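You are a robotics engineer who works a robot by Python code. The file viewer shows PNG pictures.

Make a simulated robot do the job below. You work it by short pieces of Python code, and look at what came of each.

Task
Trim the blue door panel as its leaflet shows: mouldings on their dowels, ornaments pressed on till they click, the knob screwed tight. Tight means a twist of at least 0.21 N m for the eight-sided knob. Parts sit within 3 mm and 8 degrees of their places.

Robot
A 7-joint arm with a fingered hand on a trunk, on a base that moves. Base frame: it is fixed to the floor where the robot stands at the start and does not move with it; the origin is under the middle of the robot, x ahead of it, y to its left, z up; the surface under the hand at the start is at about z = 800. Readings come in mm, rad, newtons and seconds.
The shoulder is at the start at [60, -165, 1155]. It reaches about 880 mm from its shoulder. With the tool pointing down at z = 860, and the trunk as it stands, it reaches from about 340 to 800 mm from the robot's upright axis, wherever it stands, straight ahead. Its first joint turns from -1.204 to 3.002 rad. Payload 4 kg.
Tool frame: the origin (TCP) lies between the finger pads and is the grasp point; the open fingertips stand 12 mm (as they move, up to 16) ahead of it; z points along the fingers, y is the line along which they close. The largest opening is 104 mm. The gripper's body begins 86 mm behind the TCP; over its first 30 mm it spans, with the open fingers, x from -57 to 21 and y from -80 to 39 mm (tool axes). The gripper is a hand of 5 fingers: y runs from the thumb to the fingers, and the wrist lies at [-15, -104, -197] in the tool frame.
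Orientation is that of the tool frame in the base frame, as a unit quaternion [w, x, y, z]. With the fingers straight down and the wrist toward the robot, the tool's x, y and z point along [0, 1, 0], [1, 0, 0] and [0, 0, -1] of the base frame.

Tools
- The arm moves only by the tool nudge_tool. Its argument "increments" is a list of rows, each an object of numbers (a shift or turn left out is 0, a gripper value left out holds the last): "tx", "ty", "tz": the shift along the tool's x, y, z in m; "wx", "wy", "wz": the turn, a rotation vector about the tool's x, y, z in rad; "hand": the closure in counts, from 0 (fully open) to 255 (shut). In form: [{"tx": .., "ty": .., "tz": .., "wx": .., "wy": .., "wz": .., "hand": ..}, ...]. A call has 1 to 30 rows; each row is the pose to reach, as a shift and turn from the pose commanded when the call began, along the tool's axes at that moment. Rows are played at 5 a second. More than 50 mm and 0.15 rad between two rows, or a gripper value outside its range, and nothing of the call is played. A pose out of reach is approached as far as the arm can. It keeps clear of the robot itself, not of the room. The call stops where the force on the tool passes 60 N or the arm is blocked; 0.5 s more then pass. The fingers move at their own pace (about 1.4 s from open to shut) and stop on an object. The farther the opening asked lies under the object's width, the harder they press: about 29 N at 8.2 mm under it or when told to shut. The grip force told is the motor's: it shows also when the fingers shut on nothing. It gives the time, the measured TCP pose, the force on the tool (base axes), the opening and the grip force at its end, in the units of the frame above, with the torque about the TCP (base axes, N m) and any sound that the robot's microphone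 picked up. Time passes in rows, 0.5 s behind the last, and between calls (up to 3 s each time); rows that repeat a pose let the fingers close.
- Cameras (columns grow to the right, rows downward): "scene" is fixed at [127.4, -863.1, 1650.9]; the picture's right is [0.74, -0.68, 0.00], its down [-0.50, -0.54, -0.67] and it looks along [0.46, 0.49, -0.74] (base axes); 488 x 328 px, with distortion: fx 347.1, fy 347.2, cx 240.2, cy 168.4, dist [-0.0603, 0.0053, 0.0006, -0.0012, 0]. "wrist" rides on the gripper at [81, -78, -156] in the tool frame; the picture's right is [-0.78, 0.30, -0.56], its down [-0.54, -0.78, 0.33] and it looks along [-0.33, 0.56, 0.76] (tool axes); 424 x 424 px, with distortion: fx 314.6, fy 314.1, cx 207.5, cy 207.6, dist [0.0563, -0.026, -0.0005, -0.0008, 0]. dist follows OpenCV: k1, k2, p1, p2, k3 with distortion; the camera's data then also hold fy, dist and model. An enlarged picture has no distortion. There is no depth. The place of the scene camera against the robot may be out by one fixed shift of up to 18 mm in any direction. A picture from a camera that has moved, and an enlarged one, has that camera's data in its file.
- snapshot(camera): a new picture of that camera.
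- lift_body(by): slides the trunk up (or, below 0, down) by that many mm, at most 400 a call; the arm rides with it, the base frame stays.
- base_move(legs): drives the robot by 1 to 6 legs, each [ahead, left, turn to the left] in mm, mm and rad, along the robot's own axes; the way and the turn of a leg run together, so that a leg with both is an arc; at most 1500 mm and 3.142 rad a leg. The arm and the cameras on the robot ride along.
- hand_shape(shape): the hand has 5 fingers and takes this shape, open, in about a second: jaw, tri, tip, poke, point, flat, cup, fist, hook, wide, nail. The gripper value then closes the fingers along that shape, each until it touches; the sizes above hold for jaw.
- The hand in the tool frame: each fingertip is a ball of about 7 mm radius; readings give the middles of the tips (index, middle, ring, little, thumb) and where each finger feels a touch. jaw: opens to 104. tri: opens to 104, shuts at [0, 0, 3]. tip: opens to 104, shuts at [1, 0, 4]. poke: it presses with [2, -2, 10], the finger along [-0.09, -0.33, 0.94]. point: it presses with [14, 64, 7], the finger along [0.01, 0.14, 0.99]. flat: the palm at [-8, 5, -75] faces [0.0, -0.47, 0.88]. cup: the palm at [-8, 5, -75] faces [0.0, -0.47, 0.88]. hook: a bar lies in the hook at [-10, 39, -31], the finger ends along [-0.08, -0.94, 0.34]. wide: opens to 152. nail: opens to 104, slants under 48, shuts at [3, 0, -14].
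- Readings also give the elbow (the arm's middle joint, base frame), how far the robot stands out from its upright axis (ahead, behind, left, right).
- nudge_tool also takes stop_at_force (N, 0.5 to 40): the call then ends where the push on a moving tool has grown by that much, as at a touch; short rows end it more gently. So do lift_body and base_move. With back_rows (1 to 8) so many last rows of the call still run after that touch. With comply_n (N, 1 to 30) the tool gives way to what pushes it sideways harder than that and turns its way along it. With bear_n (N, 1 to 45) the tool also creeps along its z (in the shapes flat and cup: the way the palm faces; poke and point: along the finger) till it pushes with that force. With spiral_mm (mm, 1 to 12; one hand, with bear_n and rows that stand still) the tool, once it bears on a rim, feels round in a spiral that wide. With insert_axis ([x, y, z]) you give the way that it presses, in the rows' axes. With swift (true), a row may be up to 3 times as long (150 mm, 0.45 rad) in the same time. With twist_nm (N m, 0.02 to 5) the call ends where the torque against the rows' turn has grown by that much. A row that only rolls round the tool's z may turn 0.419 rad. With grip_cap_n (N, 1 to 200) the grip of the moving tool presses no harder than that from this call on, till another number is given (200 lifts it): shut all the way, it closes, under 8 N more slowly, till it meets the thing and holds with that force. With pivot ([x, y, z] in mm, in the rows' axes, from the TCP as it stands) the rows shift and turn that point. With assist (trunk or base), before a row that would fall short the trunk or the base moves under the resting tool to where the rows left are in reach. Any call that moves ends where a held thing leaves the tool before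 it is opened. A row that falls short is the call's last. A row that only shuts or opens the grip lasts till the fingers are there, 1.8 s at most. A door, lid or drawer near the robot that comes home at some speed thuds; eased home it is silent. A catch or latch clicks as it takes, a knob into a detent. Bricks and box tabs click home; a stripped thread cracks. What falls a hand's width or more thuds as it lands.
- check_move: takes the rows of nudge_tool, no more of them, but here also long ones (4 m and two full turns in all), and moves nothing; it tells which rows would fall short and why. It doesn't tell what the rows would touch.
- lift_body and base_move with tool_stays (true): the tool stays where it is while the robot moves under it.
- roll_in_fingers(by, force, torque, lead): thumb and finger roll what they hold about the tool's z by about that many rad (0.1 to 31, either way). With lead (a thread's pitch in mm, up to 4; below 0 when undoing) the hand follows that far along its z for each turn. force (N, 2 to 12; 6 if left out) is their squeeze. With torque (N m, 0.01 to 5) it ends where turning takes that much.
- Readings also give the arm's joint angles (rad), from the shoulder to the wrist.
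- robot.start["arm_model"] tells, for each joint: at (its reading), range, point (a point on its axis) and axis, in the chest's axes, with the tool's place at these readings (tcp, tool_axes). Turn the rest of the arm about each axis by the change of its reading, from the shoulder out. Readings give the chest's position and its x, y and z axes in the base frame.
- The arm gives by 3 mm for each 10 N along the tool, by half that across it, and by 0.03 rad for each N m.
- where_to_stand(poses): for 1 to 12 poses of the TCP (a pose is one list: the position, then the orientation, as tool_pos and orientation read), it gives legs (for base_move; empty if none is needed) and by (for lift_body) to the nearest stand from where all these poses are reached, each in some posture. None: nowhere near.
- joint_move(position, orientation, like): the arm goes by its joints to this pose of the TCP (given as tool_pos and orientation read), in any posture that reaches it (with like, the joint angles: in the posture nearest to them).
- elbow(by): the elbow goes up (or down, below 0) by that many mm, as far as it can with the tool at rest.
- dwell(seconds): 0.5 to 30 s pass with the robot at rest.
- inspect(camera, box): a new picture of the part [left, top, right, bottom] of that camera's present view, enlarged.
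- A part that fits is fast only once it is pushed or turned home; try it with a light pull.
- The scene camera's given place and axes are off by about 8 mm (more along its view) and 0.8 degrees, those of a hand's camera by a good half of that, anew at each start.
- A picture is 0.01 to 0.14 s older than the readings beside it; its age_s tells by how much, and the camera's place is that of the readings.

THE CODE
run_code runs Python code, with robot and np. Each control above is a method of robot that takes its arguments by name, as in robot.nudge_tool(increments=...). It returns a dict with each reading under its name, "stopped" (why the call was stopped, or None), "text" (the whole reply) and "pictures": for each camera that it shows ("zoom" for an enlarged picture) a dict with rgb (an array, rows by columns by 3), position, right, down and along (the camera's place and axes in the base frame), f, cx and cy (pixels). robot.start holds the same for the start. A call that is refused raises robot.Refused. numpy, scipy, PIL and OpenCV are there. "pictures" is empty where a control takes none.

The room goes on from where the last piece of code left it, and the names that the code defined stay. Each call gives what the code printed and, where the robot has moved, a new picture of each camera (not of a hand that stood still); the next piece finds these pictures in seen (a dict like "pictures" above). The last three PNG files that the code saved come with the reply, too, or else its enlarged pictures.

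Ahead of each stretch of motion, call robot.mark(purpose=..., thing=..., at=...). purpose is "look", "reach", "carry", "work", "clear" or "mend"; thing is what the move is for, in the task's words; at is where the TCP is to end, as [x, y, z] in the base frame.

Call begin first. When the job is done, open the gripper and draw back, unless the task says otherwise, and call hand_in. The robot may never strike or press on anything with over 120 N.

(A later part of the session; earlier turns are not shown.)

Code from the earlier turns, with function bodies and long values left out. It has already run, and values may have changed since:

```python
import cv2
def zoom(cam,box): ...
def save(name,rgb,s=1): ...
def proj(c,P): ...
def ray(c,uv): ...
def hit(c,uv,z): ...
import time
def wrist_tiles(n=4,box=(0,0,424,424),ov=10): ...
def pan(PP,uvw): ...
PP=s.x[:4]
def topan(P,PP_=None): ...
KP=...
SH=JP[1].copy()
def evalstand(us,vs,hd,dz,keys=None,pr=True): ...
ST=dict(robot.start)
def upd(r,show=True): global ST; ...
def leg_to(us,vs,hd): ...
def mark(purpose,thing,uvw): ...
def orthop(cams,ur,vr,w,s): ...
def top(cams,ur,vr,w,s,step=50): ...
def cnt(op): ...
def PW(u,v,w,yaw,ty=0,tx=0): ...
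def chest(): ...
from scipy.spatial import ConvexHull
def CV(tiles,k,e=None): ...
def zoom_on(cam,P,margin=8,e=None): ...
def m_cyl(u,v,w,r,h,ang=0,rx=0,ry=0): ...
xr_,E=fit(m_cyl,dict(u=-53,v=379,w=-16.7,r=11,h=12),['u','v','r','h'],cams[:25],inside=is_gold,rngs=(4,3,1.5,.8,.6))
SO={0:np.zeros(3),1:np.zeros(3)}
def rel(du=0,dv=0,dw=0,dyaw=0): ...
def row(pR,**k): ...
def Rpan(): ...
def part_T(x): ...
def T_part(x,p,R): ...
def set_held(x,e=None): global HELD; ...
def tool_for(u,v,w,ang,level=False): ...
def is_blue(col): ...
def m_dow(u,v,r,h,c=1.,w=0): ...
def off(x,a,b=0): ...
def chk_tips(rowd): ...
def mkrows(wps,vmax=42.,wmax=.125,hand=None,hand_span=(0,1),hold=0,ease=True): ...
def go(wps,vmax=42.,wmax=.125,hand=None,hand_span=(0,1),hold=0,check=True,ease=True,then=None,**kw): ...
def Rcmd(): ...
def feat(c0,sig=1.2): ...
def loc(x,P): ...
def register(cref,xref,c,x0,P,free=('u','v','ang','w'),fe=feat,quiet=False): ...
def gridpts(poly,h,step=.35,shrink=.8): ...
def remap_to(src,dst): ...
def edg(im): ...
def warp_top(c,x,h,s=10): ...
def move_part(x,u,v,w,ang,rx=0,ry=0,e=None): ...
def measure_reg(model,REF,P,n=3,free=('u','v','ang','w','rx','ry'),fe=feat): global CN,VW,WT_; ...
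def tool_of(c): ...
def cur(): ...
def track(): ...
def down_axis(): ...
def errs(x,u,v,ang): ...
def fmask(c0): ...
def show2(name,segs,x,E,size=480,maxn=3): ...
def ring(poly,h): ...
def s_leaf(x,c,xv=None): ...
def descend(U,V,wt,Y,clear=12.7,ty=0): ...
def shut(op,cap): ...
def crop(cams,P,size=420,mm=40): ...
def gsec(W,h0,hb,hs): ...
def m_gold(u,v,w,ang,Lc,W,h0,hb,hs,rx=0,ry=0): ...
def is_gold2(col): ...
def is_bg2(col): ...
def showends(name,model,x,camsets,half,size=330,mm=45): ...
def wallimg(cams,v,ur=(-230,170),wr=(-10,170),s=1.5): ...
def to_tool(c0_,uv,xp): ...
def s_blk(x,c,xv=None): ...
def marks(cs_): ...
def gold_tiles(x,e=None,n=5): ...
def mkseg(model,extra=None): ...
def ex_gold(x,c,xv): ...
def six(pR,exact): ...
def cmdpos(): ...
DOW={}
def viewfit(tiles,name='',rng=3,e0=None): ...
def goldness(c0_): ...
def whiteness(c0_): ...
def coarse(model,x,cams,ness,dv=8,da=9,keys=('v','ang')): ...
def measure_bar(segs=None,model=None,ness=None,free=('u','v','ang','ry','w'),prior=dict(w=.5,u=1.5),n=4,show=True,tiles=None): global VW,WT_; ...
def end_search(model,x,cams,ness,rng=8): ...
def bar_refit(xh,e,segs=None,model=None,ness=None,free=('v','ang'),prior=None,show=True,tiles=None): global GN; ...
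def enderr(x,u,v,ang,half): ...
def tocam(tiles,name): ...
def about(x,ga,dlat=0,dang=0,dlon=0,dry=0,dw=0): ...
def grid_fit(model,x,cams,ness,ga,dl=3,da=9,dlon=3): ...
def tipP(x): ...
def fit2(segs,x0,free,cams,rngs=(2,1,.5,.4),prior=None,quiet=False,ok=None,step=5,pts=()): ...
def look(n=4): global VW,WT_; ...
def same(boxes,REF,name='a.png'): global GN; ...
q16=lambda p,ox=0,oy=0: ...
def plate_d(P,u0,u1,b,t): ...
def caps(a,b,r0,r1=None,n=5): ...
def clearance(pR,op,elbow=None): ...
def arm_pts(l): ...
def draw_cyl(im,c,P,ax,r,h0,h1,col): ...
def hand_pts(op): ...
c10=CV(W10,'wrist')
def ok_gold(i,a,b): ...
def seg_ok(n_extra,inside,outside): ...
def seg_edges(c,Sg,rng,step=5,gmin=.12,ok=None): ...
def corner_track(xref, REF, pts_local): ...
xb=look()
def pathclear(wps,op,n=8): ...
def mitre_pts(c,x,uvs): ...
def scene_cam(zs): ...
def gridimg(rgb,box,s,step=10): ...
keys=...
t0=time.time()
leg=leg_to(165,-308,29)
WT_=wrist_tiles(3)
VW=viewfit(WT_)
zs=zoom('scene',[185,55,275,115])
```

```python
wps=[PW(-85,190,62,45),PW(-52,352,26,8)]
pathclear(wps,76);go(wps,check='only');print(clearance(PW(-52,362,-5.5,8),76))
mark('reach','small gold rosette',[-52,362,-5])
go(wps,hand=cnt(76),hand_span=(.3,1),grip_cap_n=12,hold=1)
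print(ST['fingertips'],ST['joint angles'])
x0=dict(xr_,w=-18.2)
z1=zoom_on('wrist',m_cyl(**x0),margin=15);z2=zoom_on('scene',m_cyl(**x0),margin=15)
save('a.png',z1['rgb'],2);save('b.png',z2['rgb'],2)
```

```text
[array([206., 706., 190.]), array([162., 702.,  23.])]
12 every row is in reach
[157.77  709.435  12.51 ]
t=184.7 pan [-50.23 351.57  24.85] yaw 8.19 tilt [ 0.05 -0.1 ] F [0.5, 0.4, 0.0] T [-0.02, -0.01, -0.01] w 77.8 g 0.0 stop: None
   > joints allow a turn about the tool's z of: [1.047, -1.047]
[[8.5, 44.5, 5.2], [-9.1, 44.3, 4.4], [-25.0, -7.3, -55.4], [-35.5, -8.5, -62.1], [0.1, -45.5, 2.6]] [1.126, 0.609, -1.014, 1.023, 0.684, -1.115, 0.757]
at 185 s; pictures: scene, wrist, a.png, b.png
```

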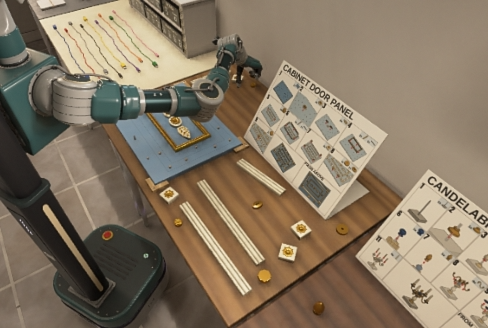

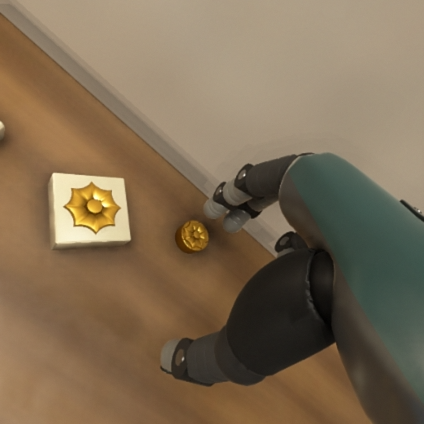

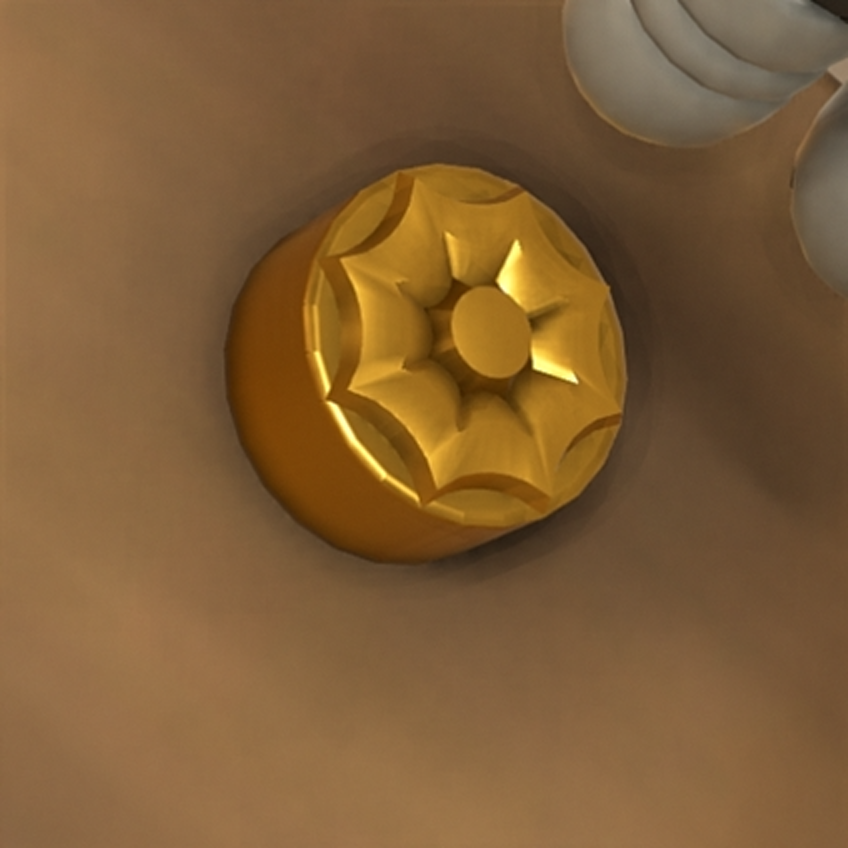

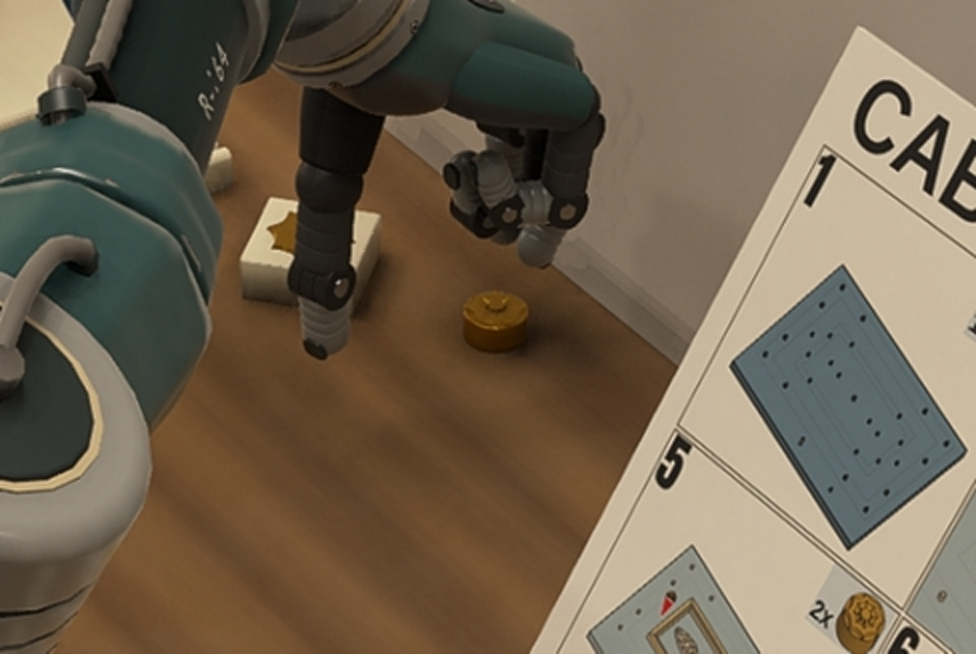

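```python
c1_=CV([z1],'wrist',np.array([0,-.3,1.,-.002,.001,0]))[0];c2_=CV([z2],'scene')[0]
def s_cyl(x,c,xv=None):
    xv=x if xv is None else xv
    n=32;t=np.arange(n+1)*2*np.pi/n;p,R=part_T(xv);o=R.T@(c['position']-p);a0=np.arctan2(o[1],o[0]);da=np.arccos(x['r']/np.hypot(o[0],o[1]));r=x['r'];h=x['h']
    tt=a0+np.linspace(-da,da,13);tb=a0+np.linspace(da,2*np.pi-da,15)
    B=np.c_[r*np.cos(tt),r*np.sin(tt),0*tt];T=np.c_[r*np.cos(tb),r*np.sin(tb),0*tb+h];Q=np.vstack([B,T,B[:1]])
    return loc(x,np.stack([Q[:-1],Q[1:]],1))
x0=dict(u=-56,v=388,w=-18.2,ang=0,r=11.2,h=10.3)
uvc=hit(c1_,np.array([232.,173.]),PP[2]-18.2+10.3) if False else None
d=ray(c1_,np.array([232.5,173.]));P=c1_['position']+d*((PP[2]-8-c1_['position'][2])/d[2]);print(topan(P));x0['u'],x0['v']=topan(P)[:2]
xa,E=fit2(s_cyl,x0,['u','v','r','h'],[c1_],rngs=(1.5,.8,.5));show2('a.png',s_cyl,xa,E,size=640)
xa2,E=fit2(s_cyl,xa,['u','v'],[c2_],rngs=(3,1.5,.8));show2('b.png',s_cyl,xa2,E,size=500)
save('c.png',top([c1_],(xa['u']-15,xa['u']+15),(xa['v']-15,xa['v']+15),-18.2+10.3,24,10) if False else orthop([c1_],(xa['u']-15,xa['u']+15),(xa['v']-15,xa['v']+15),-18.2+10.3,24))
```

```text
[-56.925 389.135  -8.   ]
u=-56.87(0.03) v=389.38(0.06) r=11.49(0.04) h=10.59(0.14) n [106] mad 0.025
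u=-56.29(0.08) v=390.03(0.07) n [24] mad 0.042
at 185 s; pictures: a.png, b.png, c.png
```

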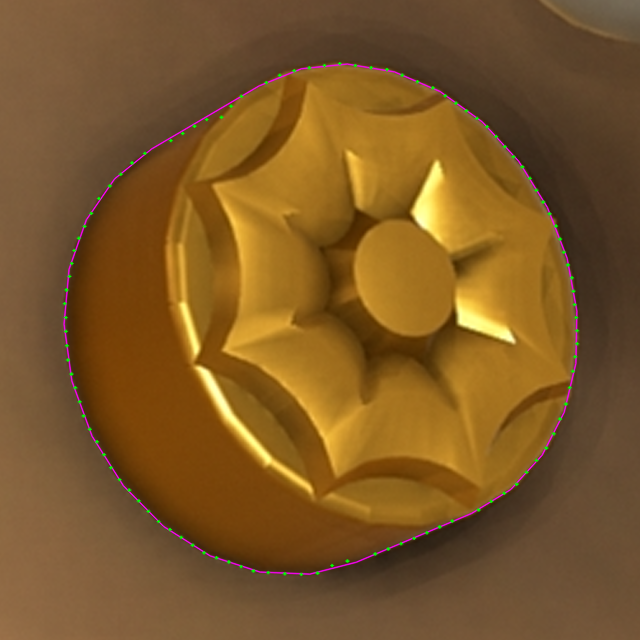

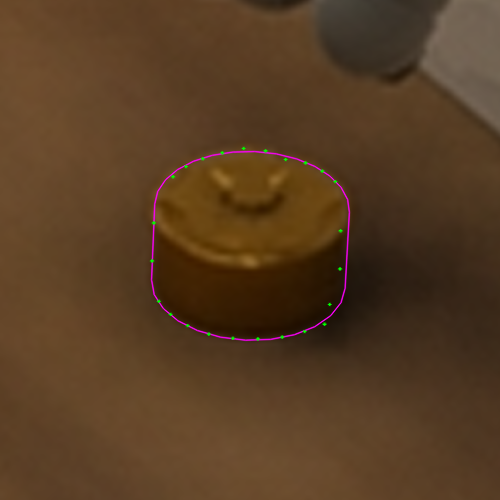

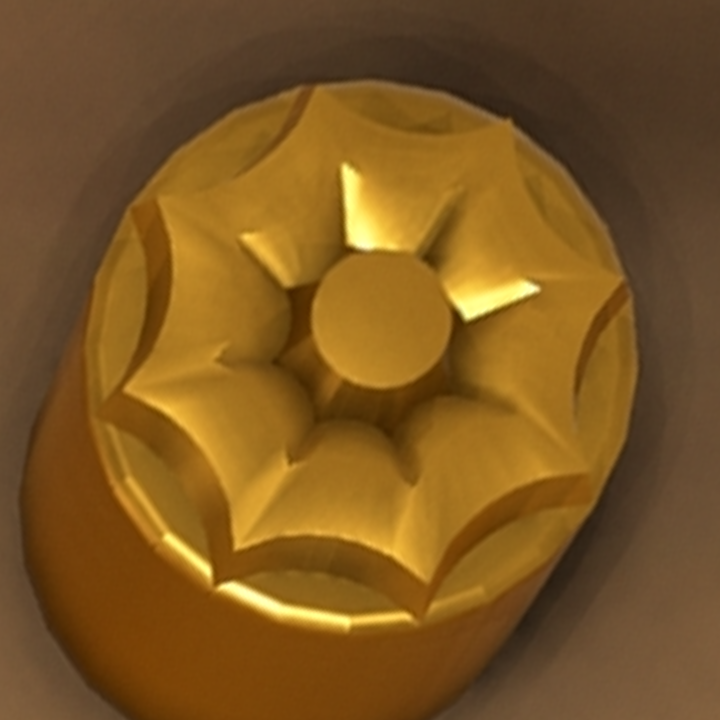

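```python
WT_=wrist_tiles(3);c13=CV(WT_,'wrist',np.array([0,-.3,1.,-.002,.001,0]))
save('a.png',top(c13,(-220,40),(300,480),-18.2,4,20))
```

```text
at 185 s; pictures: a.png
```

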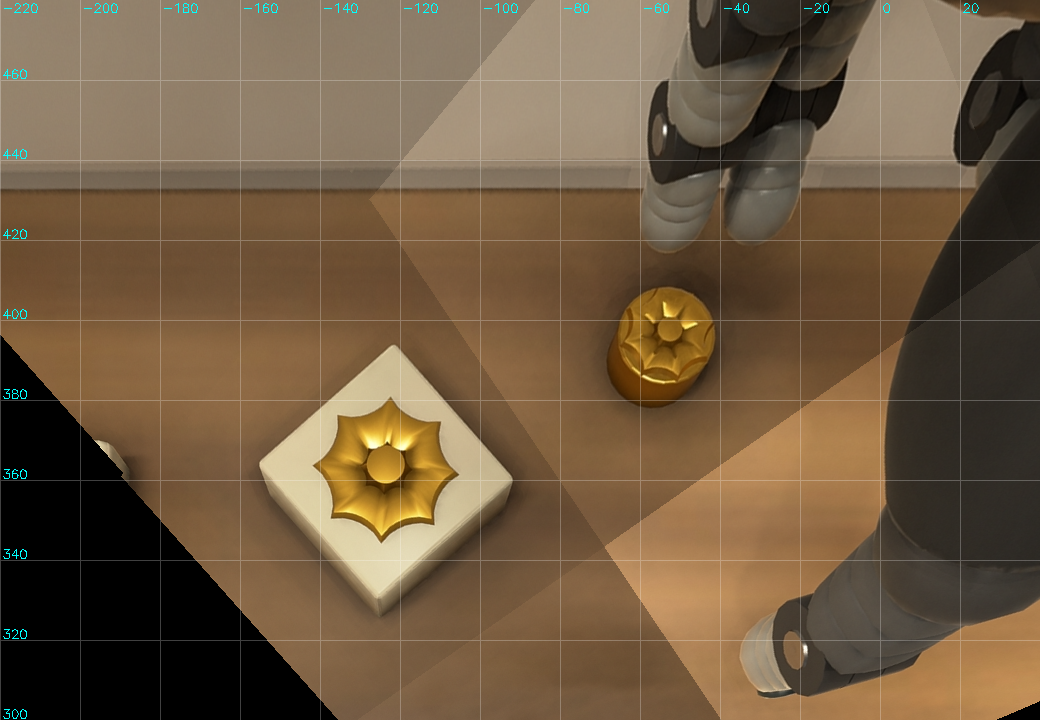

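```python
XR=dict(xa);Y=11;U,V=XR['u']+24.5*np.sin(np.radians(Y)),XR['v']-24.5*np.cos(np.radians(Y))
go([PW(U,V-1,10,Y),PW(U,V,1,Y),PW(U,V,-5.6,Y)],vmax=7,check=False,stop_at_force=3)
p,R=cur();print(topan(p+np.array(ST['fingertips'])@R.T).round(1))
z1=zoom_on('wrist',m_cyl(**XR),margin=15);c1_=CV([z1],'wrist')[0]
xa,E=fit2(s_cyl,XR,['u','v','w'],[c1_],rngs=(1.5,.8,.5));show2('a.png',s_cyl,xa,E,size=500)
print((R.T@(pan(PP,[xa['u'],xa['v'],xa['w']])-p)).round(2))
```

```text
t=187.4 pan [-55.32 363.84  -5.49] yaw 10.55 tilt [-0.28  0.03] F [0.8, 0.3, 0.4] T [0.01, -0.06, -0.02] w 77.8 g 0.1 stop: None
   > joints allow a turn about the tool's z of: [0.873, -0.873]
[[-71.8 406.  -10.7]
 [-54.5 409.1  -9.8]
 [-29.7 361.2  50. ]
 [-19.2 361.9  56.8]
 [-47.1 319.1  -8.1]]
u=-57.92(0.09) v=388.46(0.14) w=-20.09(0.21) n [122] mad 0.035
[-1.88 24.68 14.62]
at 187 s; pictures: scene, wrist, a.png
```

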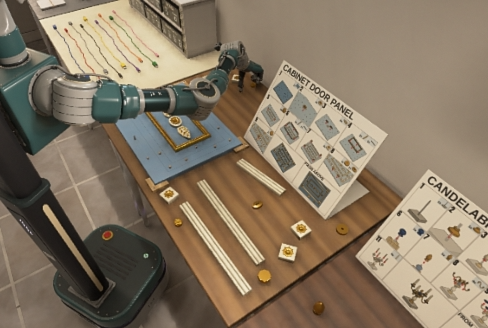

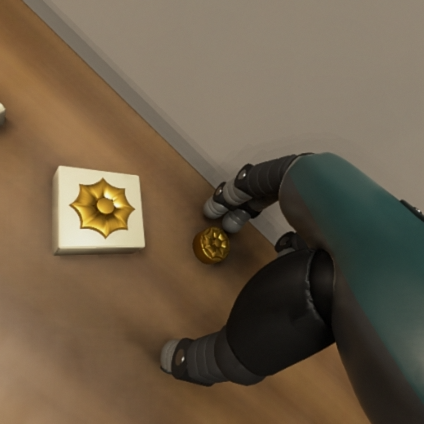

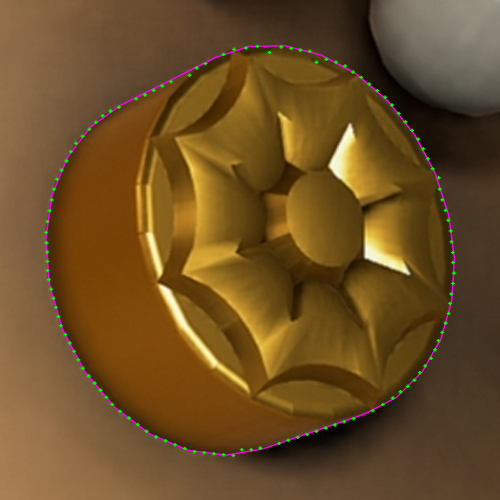

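```python
go([rel(1.2,0.2,-1.8)],vmax=1,check=False,stop_at_force=2)
shut(10,12)
print(ST['fingertips'])
p,R=cur();x0=T_part(XR,p+R@np.array([-.3,1.1,12.3]),Rpan());x0.update(rx=0,ry=0,ang=0)
z1=zoom_on('wrist',m_cyl(**x0),margin=15);c1_=CV([z1],'wrist')[0]
xa,E=fit2(s_cyl,x0,['u','v','w'],[c1_],rngs=(1.5,.8,.5));show2('a.png',s_cyl,xa,E,size=500);save('b.png',z1['rgb'],2)
print((R.T@(pan(PP,[xa['u'],xa['v'],xa['w']])-p)).round(2))
```

```text
t=188.4 pan [-51.2  365.75  -4.62] yaw 10.58 tilt [-0.29  0.  ] F [-0.4, 0.3, -0.1] T [0.03, 0.01, 0.03] w 77.8 g 0.0 stop: None
   > joints allow a turn about the tool's z of: [0.873, -0.698]
t=190.5 pan [-52.75 366.76  -7.35] yaw 10.47 tilt [-0.23  0.04] F [0.1, 0.4, 0.1] T [0.01, 0.01, 0.05] w 15.9 g 8.4 stop: None
   > mean force: [0.13, 0.02, -0.08]
   > touch: [[8.3, 10.6, 4.8], [-4.4, 6.2, 2.0], -, -, [1.6, -11.6, 3.0]]
   > joints allow a turn about the tool's z of: [0.873, -0.698]
[[9.4, 14.2, 4.4], [-8.1, 9.3, 2.9], [-24.9, -6.9, -62.0], [-35.6, -7.0, -67.1], [0.5, -17.8, 3.4]]
u=-51.77(0.17) v=370.04(0.25) w=-20.76(0.45) n [73] mad 0.126
[-1.51  3.05 13.42]
at 191 s; pictures: scene, wrist, a.png, b.png
```

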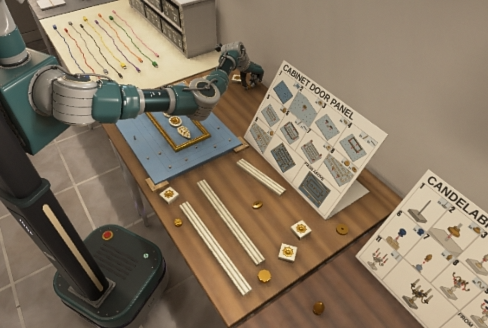

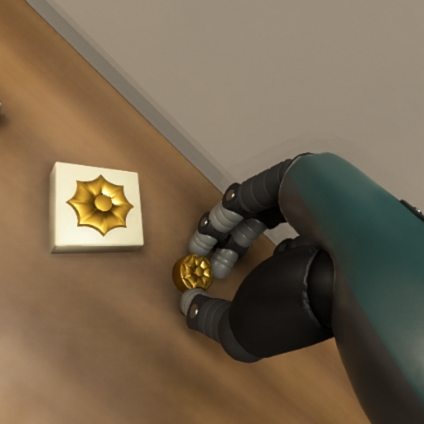

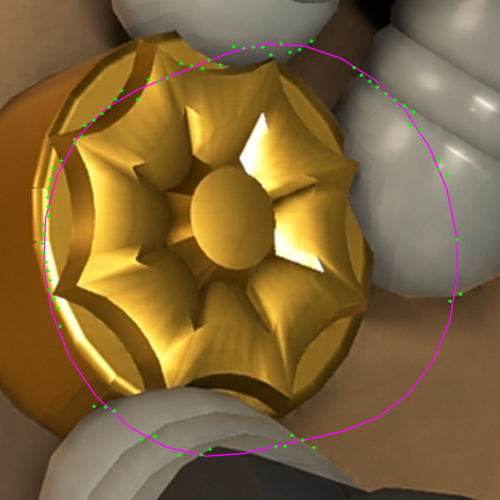

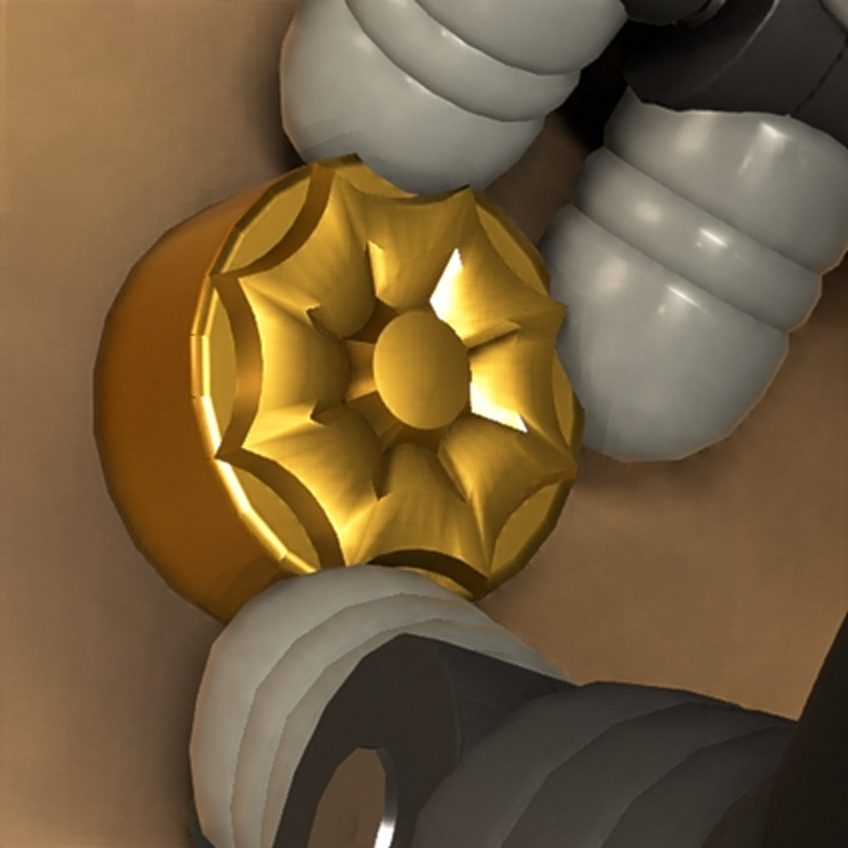

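```python
x0=T_part(XR,p+R@np.array([4.2,-.7,12.]),Rpan());x0.update(rx=0,ry=0,ang=0)
z1=zoom_on('wrist',m_cyl(**x0),margin=8);c1_=CV([z1],'wrist')[0]
xa,E=fit2(s_cyl,x0,['u','v','w'],[c1_],rngs=(1.5,.8,.5));show2('a.png',s_cyl,xa,E,size=600)
print((R.T@(pan(PP,[xa['u'],xa['v'],xa['w']])-p)).round(2))
save('c.png',orthop([c1_],(xa['u']-15,xa['u']+15),(xa['v']-15,xa['v']+15),xa['w']+10.5,24))
```

```text
u=-56.77(0.11) v=366.72(0.15) w=-21.76(0.30) n [132] mad 0.117
[ 4.02  0.68 14.39]
at 191 s; pictures: a.png, c.png
```

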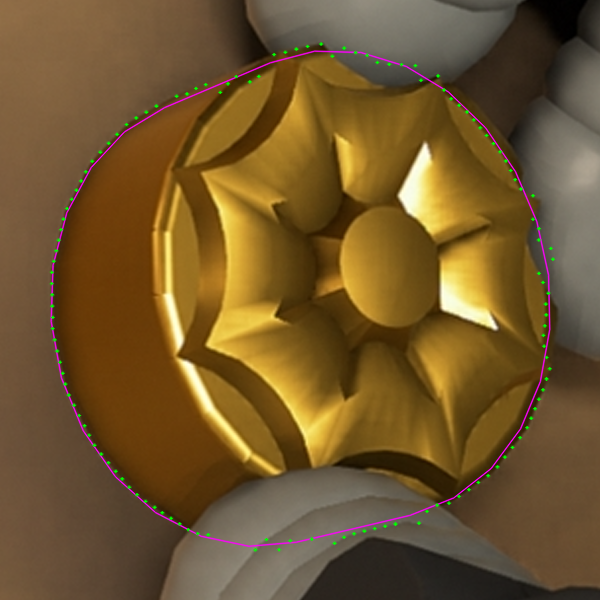

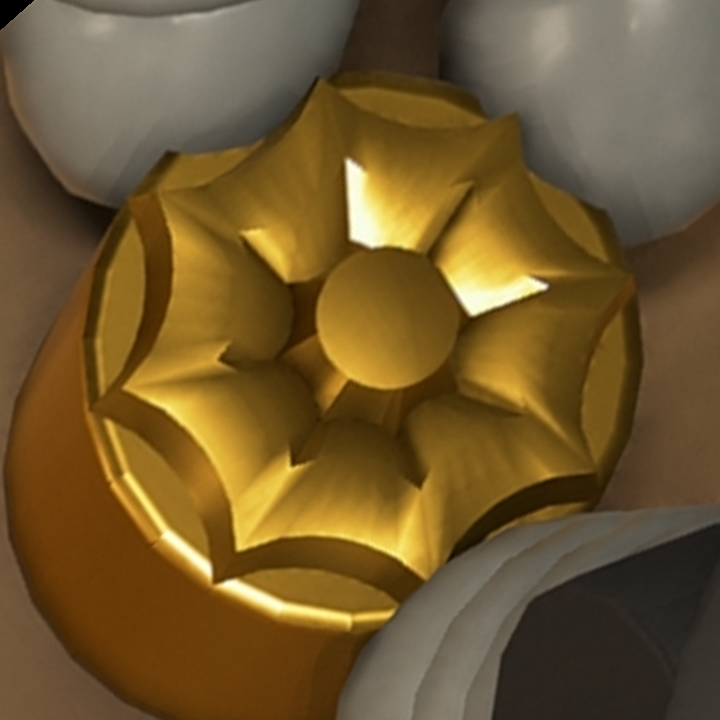

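```python
ROS=dict(r=11.35,h=10.46)
x0=T_part(dict(XR,**ROS),p+R@np.array([4.9,-.3,12.4]),Rpan());x0.update(rx=0,ry=0,ang=13.5)
set_held(x0);RREF=(c1_,dict(x0))
wps=[rel(0,-2,14),PW(-35,330,42,8),PW(100,120,58,0)]
pathclear(wps,20);go(wps,check='only')
mark('carry','small gold rosette',[158,0,13])
go(wps)
upd(robot.lift_body(by=190,tool_stays=True));print(ST['joint angles'],topan(np.array(ST['elbow'])),ST['fingertips'])
```

```text
in hand [ 4.9 -0.3 12.4] [  -0.02    0.23 -176.97]
[array([154., 707.,  18.]), array([154., 695.,  20.]), array([ 81., 587.,  55.])]
10 every row is in reach
t=193.0 pan [ 98.14 120.65  55.74] yaw 0.26 tilt [-0.16 -0.04] F [0.2, 0.2, 0.3] T [-0.02, -0.01, 0.02] w 14.1 g 8.1 stop: None
   > touch: [[8.1, 9.7, 4.1], [-5.4, 4.5, 2.7], -, -, [0.7, -11.9, 3.4]]
   > joints allow a turn about the tool's z of: [1.745, -4.014]
t=196.3 pan [ 97.87 120.09  55.18] yaw 0.32 tilt [-0.19 -0.19] F [-0.5, 0.0, 0.0] T [0.02, 0.03, -0.01] w 13.6 g 8.5 stop: None
   > touch: [[7.7, 10.3, 3.7], [-5.2, 5.6, 2.5], -, -, [2.3, -12.6, 3.6]]
[0.511, 1.119, -1.147, 1.874, 0.272, -1.096, 1.581] [387.351 -84.478 383.483] [[9.4, 14.2, 4.4], [-9.0, 8.2, 4.4], [-24.1, -3.6, -64.5], [-35.8, -6.2, -69.7], [-0.5, -16.9, 1.9]]
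at 196 s; pictures: scene, wrist
```

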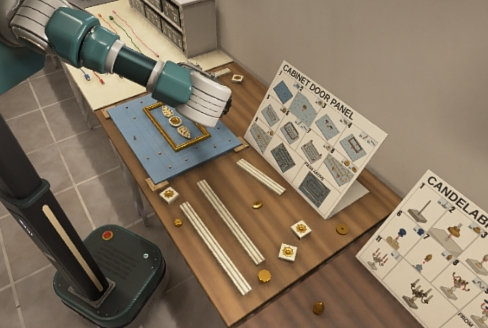

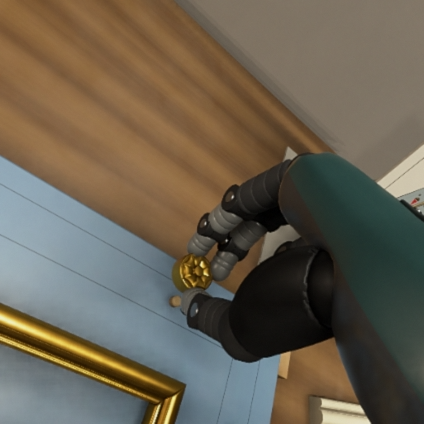

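```python
def tp(u,v,w,ang,level=True): return tool_for(u,v,w,ang,level)
wps=[tp(145,40,34,2),tp(153.3,0,15,0)]
go(wps,check='only');go(wps,vmax=30,hold=1)
xh=look()
z1=zoom_on('wrist',m_cyl(**xh),margin=8,e=VW['e']);c1_=CV([z1],'wrist',VW['e'])[0]
OKR=lambda n:(lambda i,a,b: is_gold2(a) and is_blue(b) or is_gold2(b) and is_blue(a))
xa,E=fit2(s_cyl,xh,['u','v','w'],[c1_],rngs=(1.5,.8,.5),ok=OKR);show2('a.png',s_cyl,xa,E,size=600)
zs=zoom_on('scene',m_cyl(**xh),margin=25);save('b.png',zs['rgb'],2)
```

```text
6 every row is in reach
t=198.8 pan [157.43   0.98  29.61] yaw -2.86 tilt [0.01 0.04] F [0.2, 0.1, -0.4] T [-0.03, -0.01, -0.01] w 13.6 g 8.4 stop: None
   > touch: [[8.5, 10.3, 3.8], [-5.0, 4.6, 3.2], -, -, [1.2, -12.0, 3.3]]
   > joints allow a turn about the tool's z of: [1.745, -1.047]
view: lines 184 mad 0.015 dowels 3 mad 0.060 e [-0.3  0.8  0.5  0.   0.5  0.6] sd tcp [0.08 0.07 0.1 ]
{'u': 152.93, 'v': 0.54, 'w': 16.42, 'ang': 0.14, 'rx': 0.05, 'ry': 0.24}
u=152.79(0.27) v=0.79(0.19) w=16.34(0.47) n [36] mad 0.028
at 199 s; pictures: scene, wrist, a.png, b.png
```

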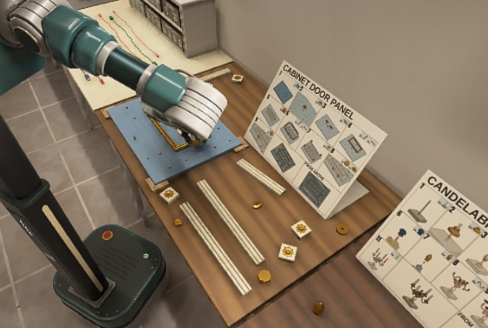

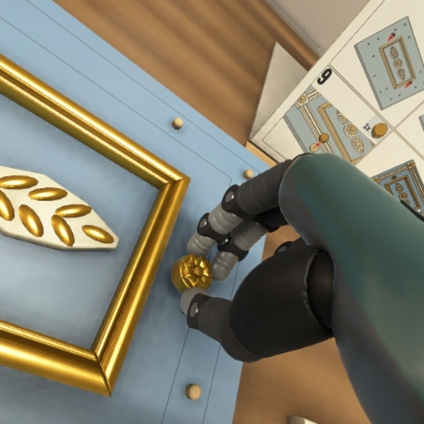

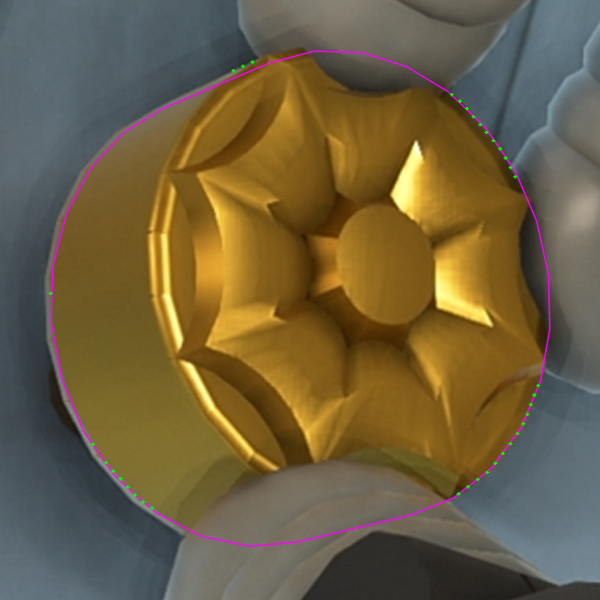

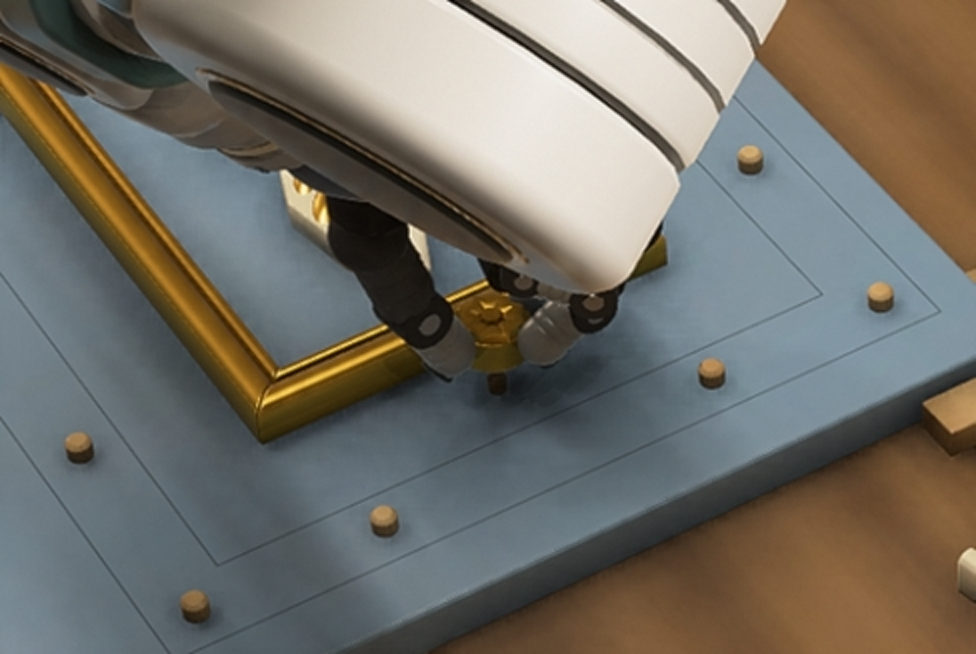

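```python
cs=scene_cam(zs)
im=gridimg(cs['rgb'],(215,135,285,205),10)
for X,col in ((m_cyl(**xa),(255,0,255)),(m_dow(153.3,0,2.5,6),(0,255,0)),(m_cyl(xa['u'],xa['v'],xa['w']+13,2.9,1.0),(0,255,255))):
    uv=(proj(cs,X)-[215,135])*10;hv=ConvexHull(uv).vertices;cv2.polylines(im,[(uv[hv]*16).astype(np.int32)],True,col,1,cv2.LINE_AA,4)
save('a.png',np.hstack([im,gridimg(cs['rgb'],(215,135,285,205),10)]))
# boss height from the wrist view
q=proj(c1_,loc(xa,np.array([[0,0,h] for h in (12,13,14,15)])));print(q);save('b.png',gridimg(c1_['rgb'],(200,140,330,270),5))
```

```text
scene lines 247 mad 0.034 [ 0.069  0.176 -1.462 -0.045  0.099  0.024]
[[247.319 198.578]
 [252.817 196.764]
 [258.361 194.935]
 [263.951 193.091]]
at 199 s; pictures: a.png, b.png
```

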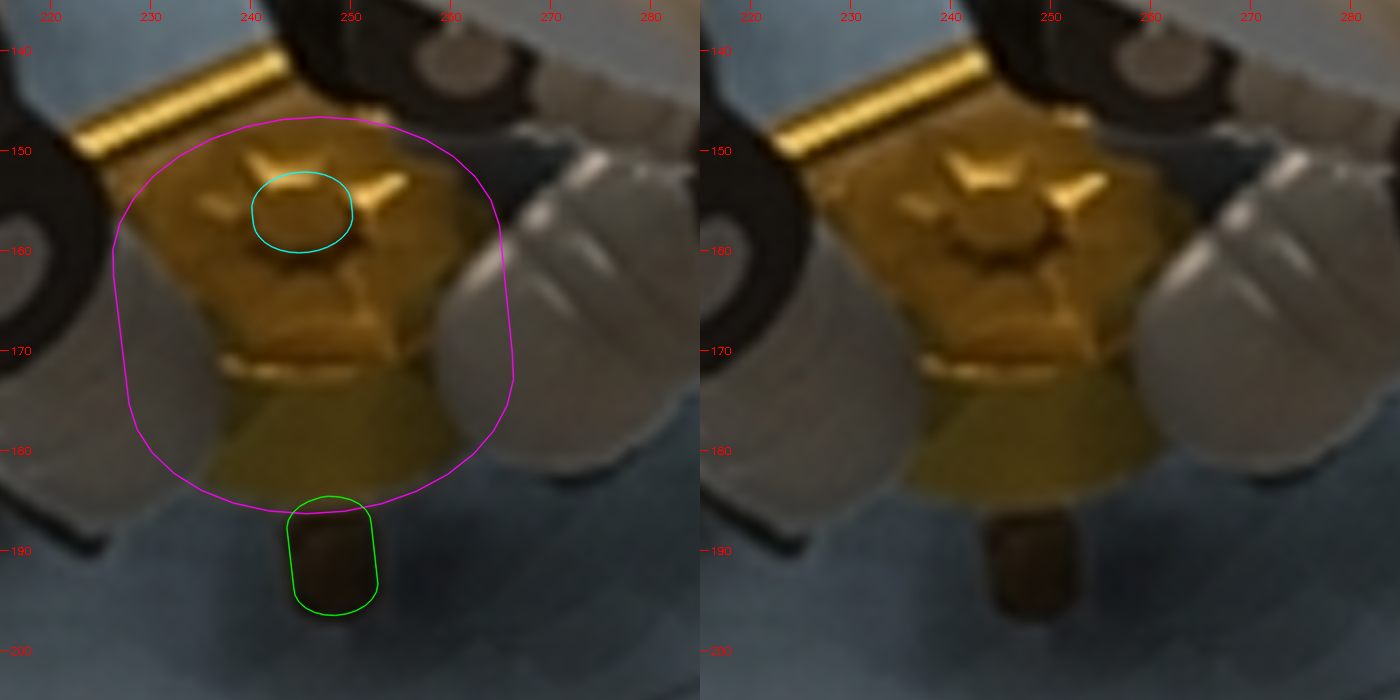

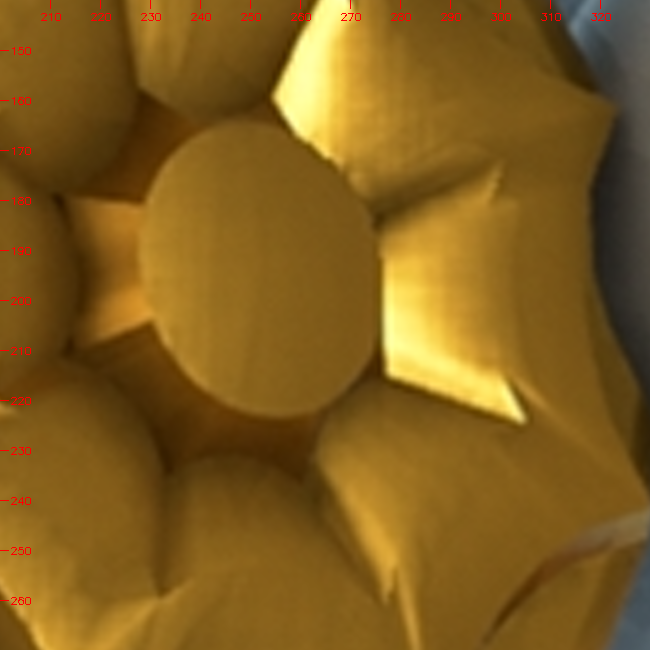

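```python
set_held(xa,VW['e']);DOW.pop('ros1',None)
def meas_cyl(n=3,free=('u','v','w')):
    global c1_
    xh=look(n)
    z1=zoom_on('wrist',m_cyl(**xh),margin=8,e=VW['e']);c1_=CV([z1],'wrist',VW['e'])[0]
    xa,E=fit2(s_cyl,xh,list(free),[c1_],rngs=(1.,.6,.4),ok=OKR,prior=dict(w=.4));show2('a.png',s_cyl,xa,E,size=500);return xa
go([move_part(xa,153.3,0,8,0)],vmax=4,check=False,stop_at_force=3,hold=1)
xa=meas_cyl();track()
```

```text
in hand [ 5.06 -0.07 12.49] [  -0.02    0.23 -176.97]
t=200.0 pan [157.33  -0.71  20.75] yaw -3.36 tilt [-0.34 -0.3 ] F [-0.3, -0.5, 0.3] T [-0.02, 0.02, 0.05] w 13.6 g 7.9 stop: None
   > touch: [[8.4, 10.0, 4.1], [-4.8, 5.1, 2.7], -, -, [1.2, -12.0, 2.6]]
   > joints allow a turn about the tool's z of: [1.745, -1.222]
view: lines 167 mad 0.017 dowels 3 mad 0.079 e [ 0.1  1.9  1.4 -0.4  0.7  0.9] sd tcp [0.08 0.07 0.1 ]
{'u': 153.99, 'v': -1.37, 'w': 6.63, 'ang': -0.39, 'rx': -0.32, 'ry': -0.1}
u=154.01(0.15) v=-1.35(0.10) w=6.59(0.27) n [50] mad 0.040
true-cmd [ 0.03 -0.66 -0.17] [-4.5 -1.  -4.3]
at 200 s; pictures: scene, wrist, a.png
```

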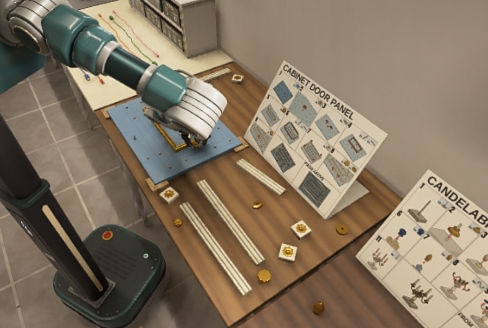

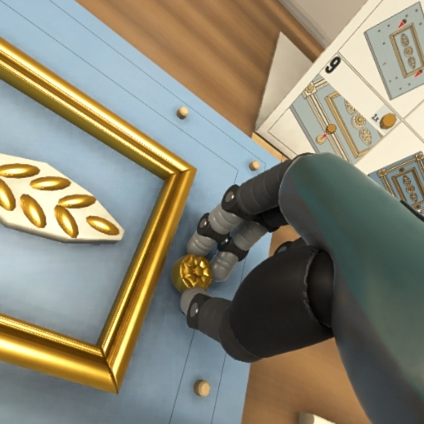

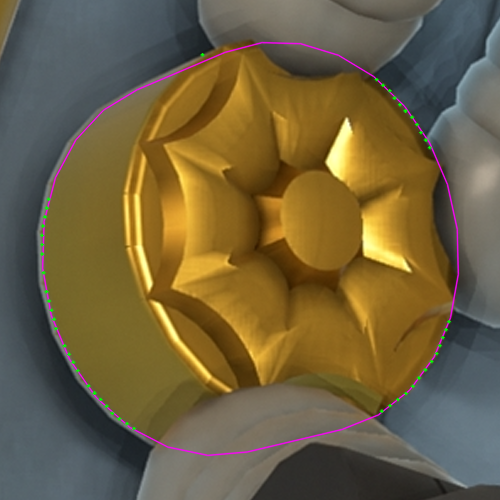

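```python
set_held(xa,VW['e'])
rows=[row(rel(-.6,1.1,0)),row(rel(-.6,1.1,-1)),row(rel(-.6,1.1,-2.5)),row(rel(-.6,1.1,-4)),row(rel(-.6,1.1,-5.5)),row(rel(-.6,1.1,-7))]
upd(robot.nudge_tool(increments=rows,stop_at_force=5))
xa=meas_cyl();track()
```

```text
in hand [ 5.03 -0.05 12.53] [  -0.02    0.23 -176.97]
t=201.7 pan [158.66  -0.2   11.54] yaw -3.39 tilt [-0.38 -0.2 ] F [-0.2, -1.9, 3.0] T [0.0, -0.04, 0.02] w 13.5 g 12.1 stop: None
   > touch: [[8.0, 9.1, 4.2], [-4.9, 4.2, 4.7], -, -, [1.2, -12.2, 2.1]]
   > joints allow a turn about the tool's z of: [1.745, -1.222]
   > heard: snap
view: lines 161 mad 0.010 dowels 3 mad 0.068 e [-0.2 -0.3 -0.1  0.8  0.3  0.8] sd tcp [0.08 0.06 0.1 ]
{'u': 153.32, 'v': 0.26, 'w': -0.89, 'ang': -0.37, 'rx': -0.18, 'ry': -0.11}
u=153.62(0.15) v=0.05(0.10) w=-0.23(0.28) n [50] mad 0.045
true-cmd [ 0.3  -0.24 -0.36] [-2.  -1.3 -4.1]
at 202 s; pictures: scene, wrist, a.png
```

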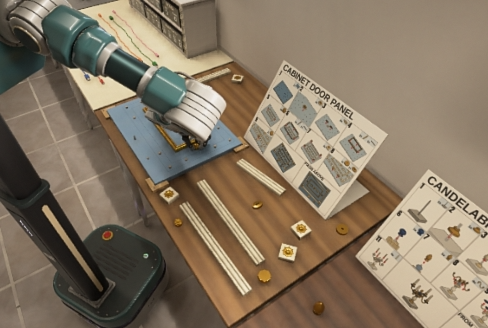

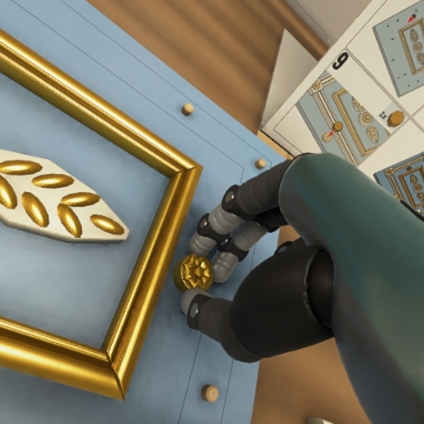

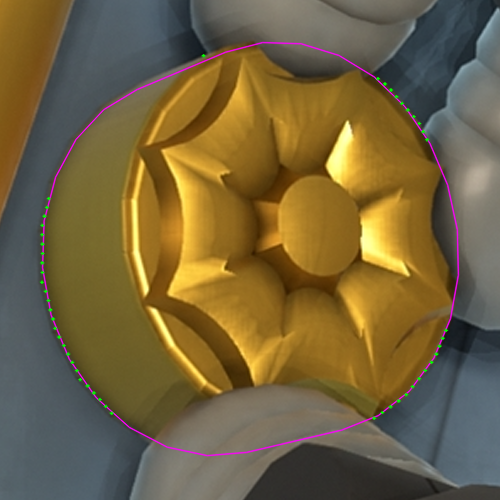

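```python
mark('work','small gold rosette',[158,0,14])
upd(robot.nudge_tool(increments=[row(rel(0,0,1.4)),row(rel(0,0,2.8)),row(rel(0,0,2.8)),row(rel(0,0,2.8))],stop_at_force=8))
xh=look(3)
z1=zoom_on('wrist',m_cyl(**xh),margin=8,e=VW['e']);c1_=CV([z1],'wrist',VW['e'])[0]
x_=dict(xa,u=153.3,v=0,w=0);xb_,E=fit2(s_cyl,x_,['u','v','w'],[c1_],rngs=(1.5,.6,.4),ok=OKR,prior=dict(u=.2,v=.2));show2('a.png',s_cyl,xb_,E,size=500)
save('b.png',zoom('wrist',[260,10,424,174])['rgb'],2)
```

```text
t=202.9 pan [157.81  -0.18  12.84] yaw -3.34 tilt [-0.36 -0.26] F [-1.0, -0.3, -3.6] T [-0.01, -0.01, 0.0] w 12.7 g 10.4 stop: None
   > mean force: [-0.3, -0.45, -3.04]
   > touch: [[8.4, 10.0, 4.3], [-4.9, 4.0, 3.4], -, -, [2.4, -11.6, 2.6]]
   > joints allow a turn about the tool's z of: [1.745, -1.222]
view: lines 162 mad 0.011 dowels 3 mad 0.076 e [ 0.5  0.2  0.3 -0.1  0.6  0.7] sd tcp [0.08 0.07 0.1 ]
{'u': 153.57, 'v': 0.14, 'w': 0.29, 'ang': -0.35, 'rx': -0.27, 'ry': -0.12}
u=153.33(0.12) v=-0.13(0.09) w=0.30(0.23) n [54] mad 0.032
at 203 s; pictures: scene, wrist, a.png, b.png
```

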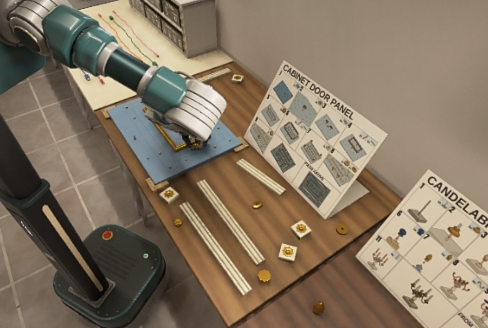

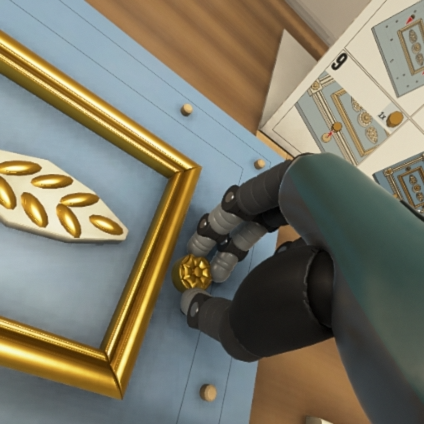

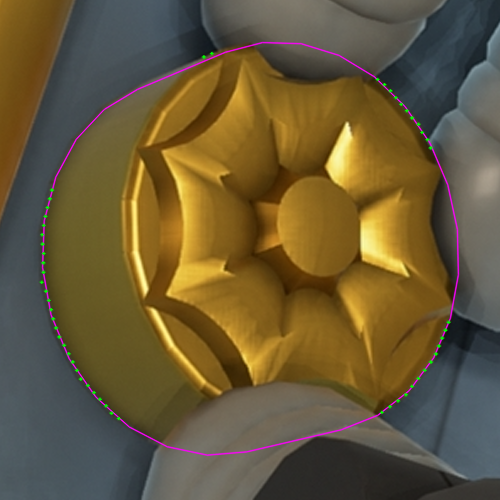

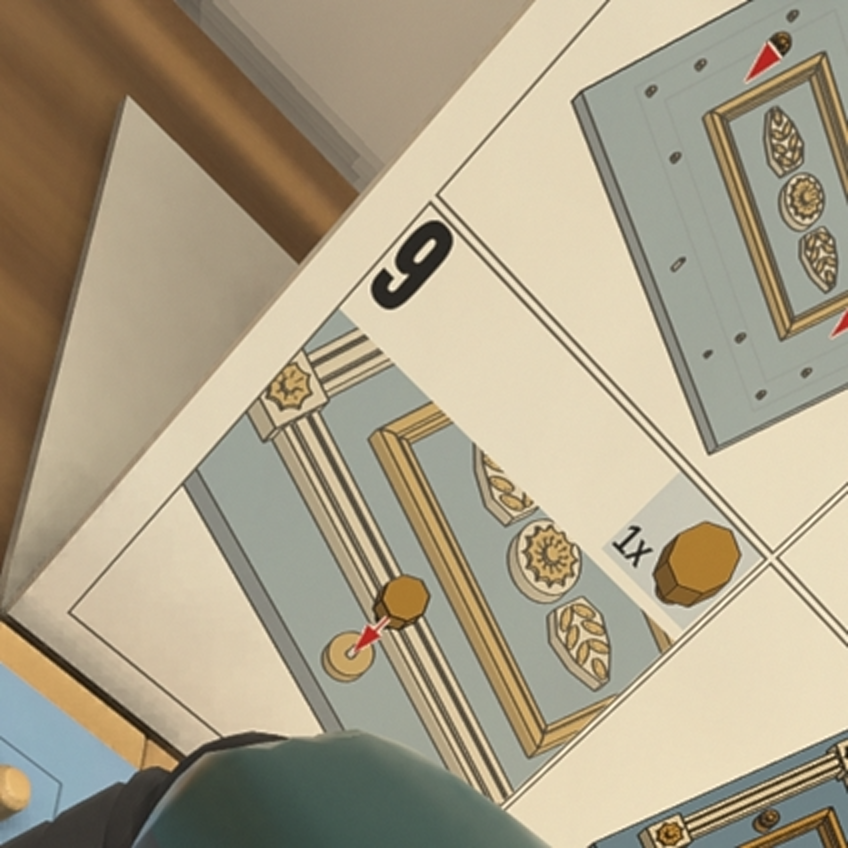

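```python
x0=dict(u=376,v=-186,w=-18.2,ang=0,**ROS)
zs=zoom_on('scene',m_cyl(**x0),margin=20);cs=CV([zs],'scene')[0]
xn,E=fit2(s_cyl,x0,['u','v'],[cs],rngs=(4,2,1));show2('a.png',s_cyl,xn,E,size=500)
save('b.png',np.hstack([orthop([cs],(xn['u']-20,xn['u']+20),(xn['v']-20,xn['v']+20),-18.2+10.5,14),orthop(c10,(xn['u']-20,xn['u']+20),(xn['v']-20,xn['v']+20),-18.2+10.5,14)]))
save('c.png',top([cs],(230,480),(-240,-90),-18.2+10,4,20))
for Y in (-20,0,20):
    go([rel(0,0,25),PW(260,-90,50,Y/2),PW(xn['u'],xn['v'],25,Y),PW(xn['u'],xn['v'],-6,Y)],check='only')
```

```text
u=374.15(0.08) v=-185.88(0.06) n [18] mad 0.093
10 every row is in reach
10 every row is in reach
10 every row is in reach
at 203 s; pictures: scene, wrist, a.png, b.png, c.png
```

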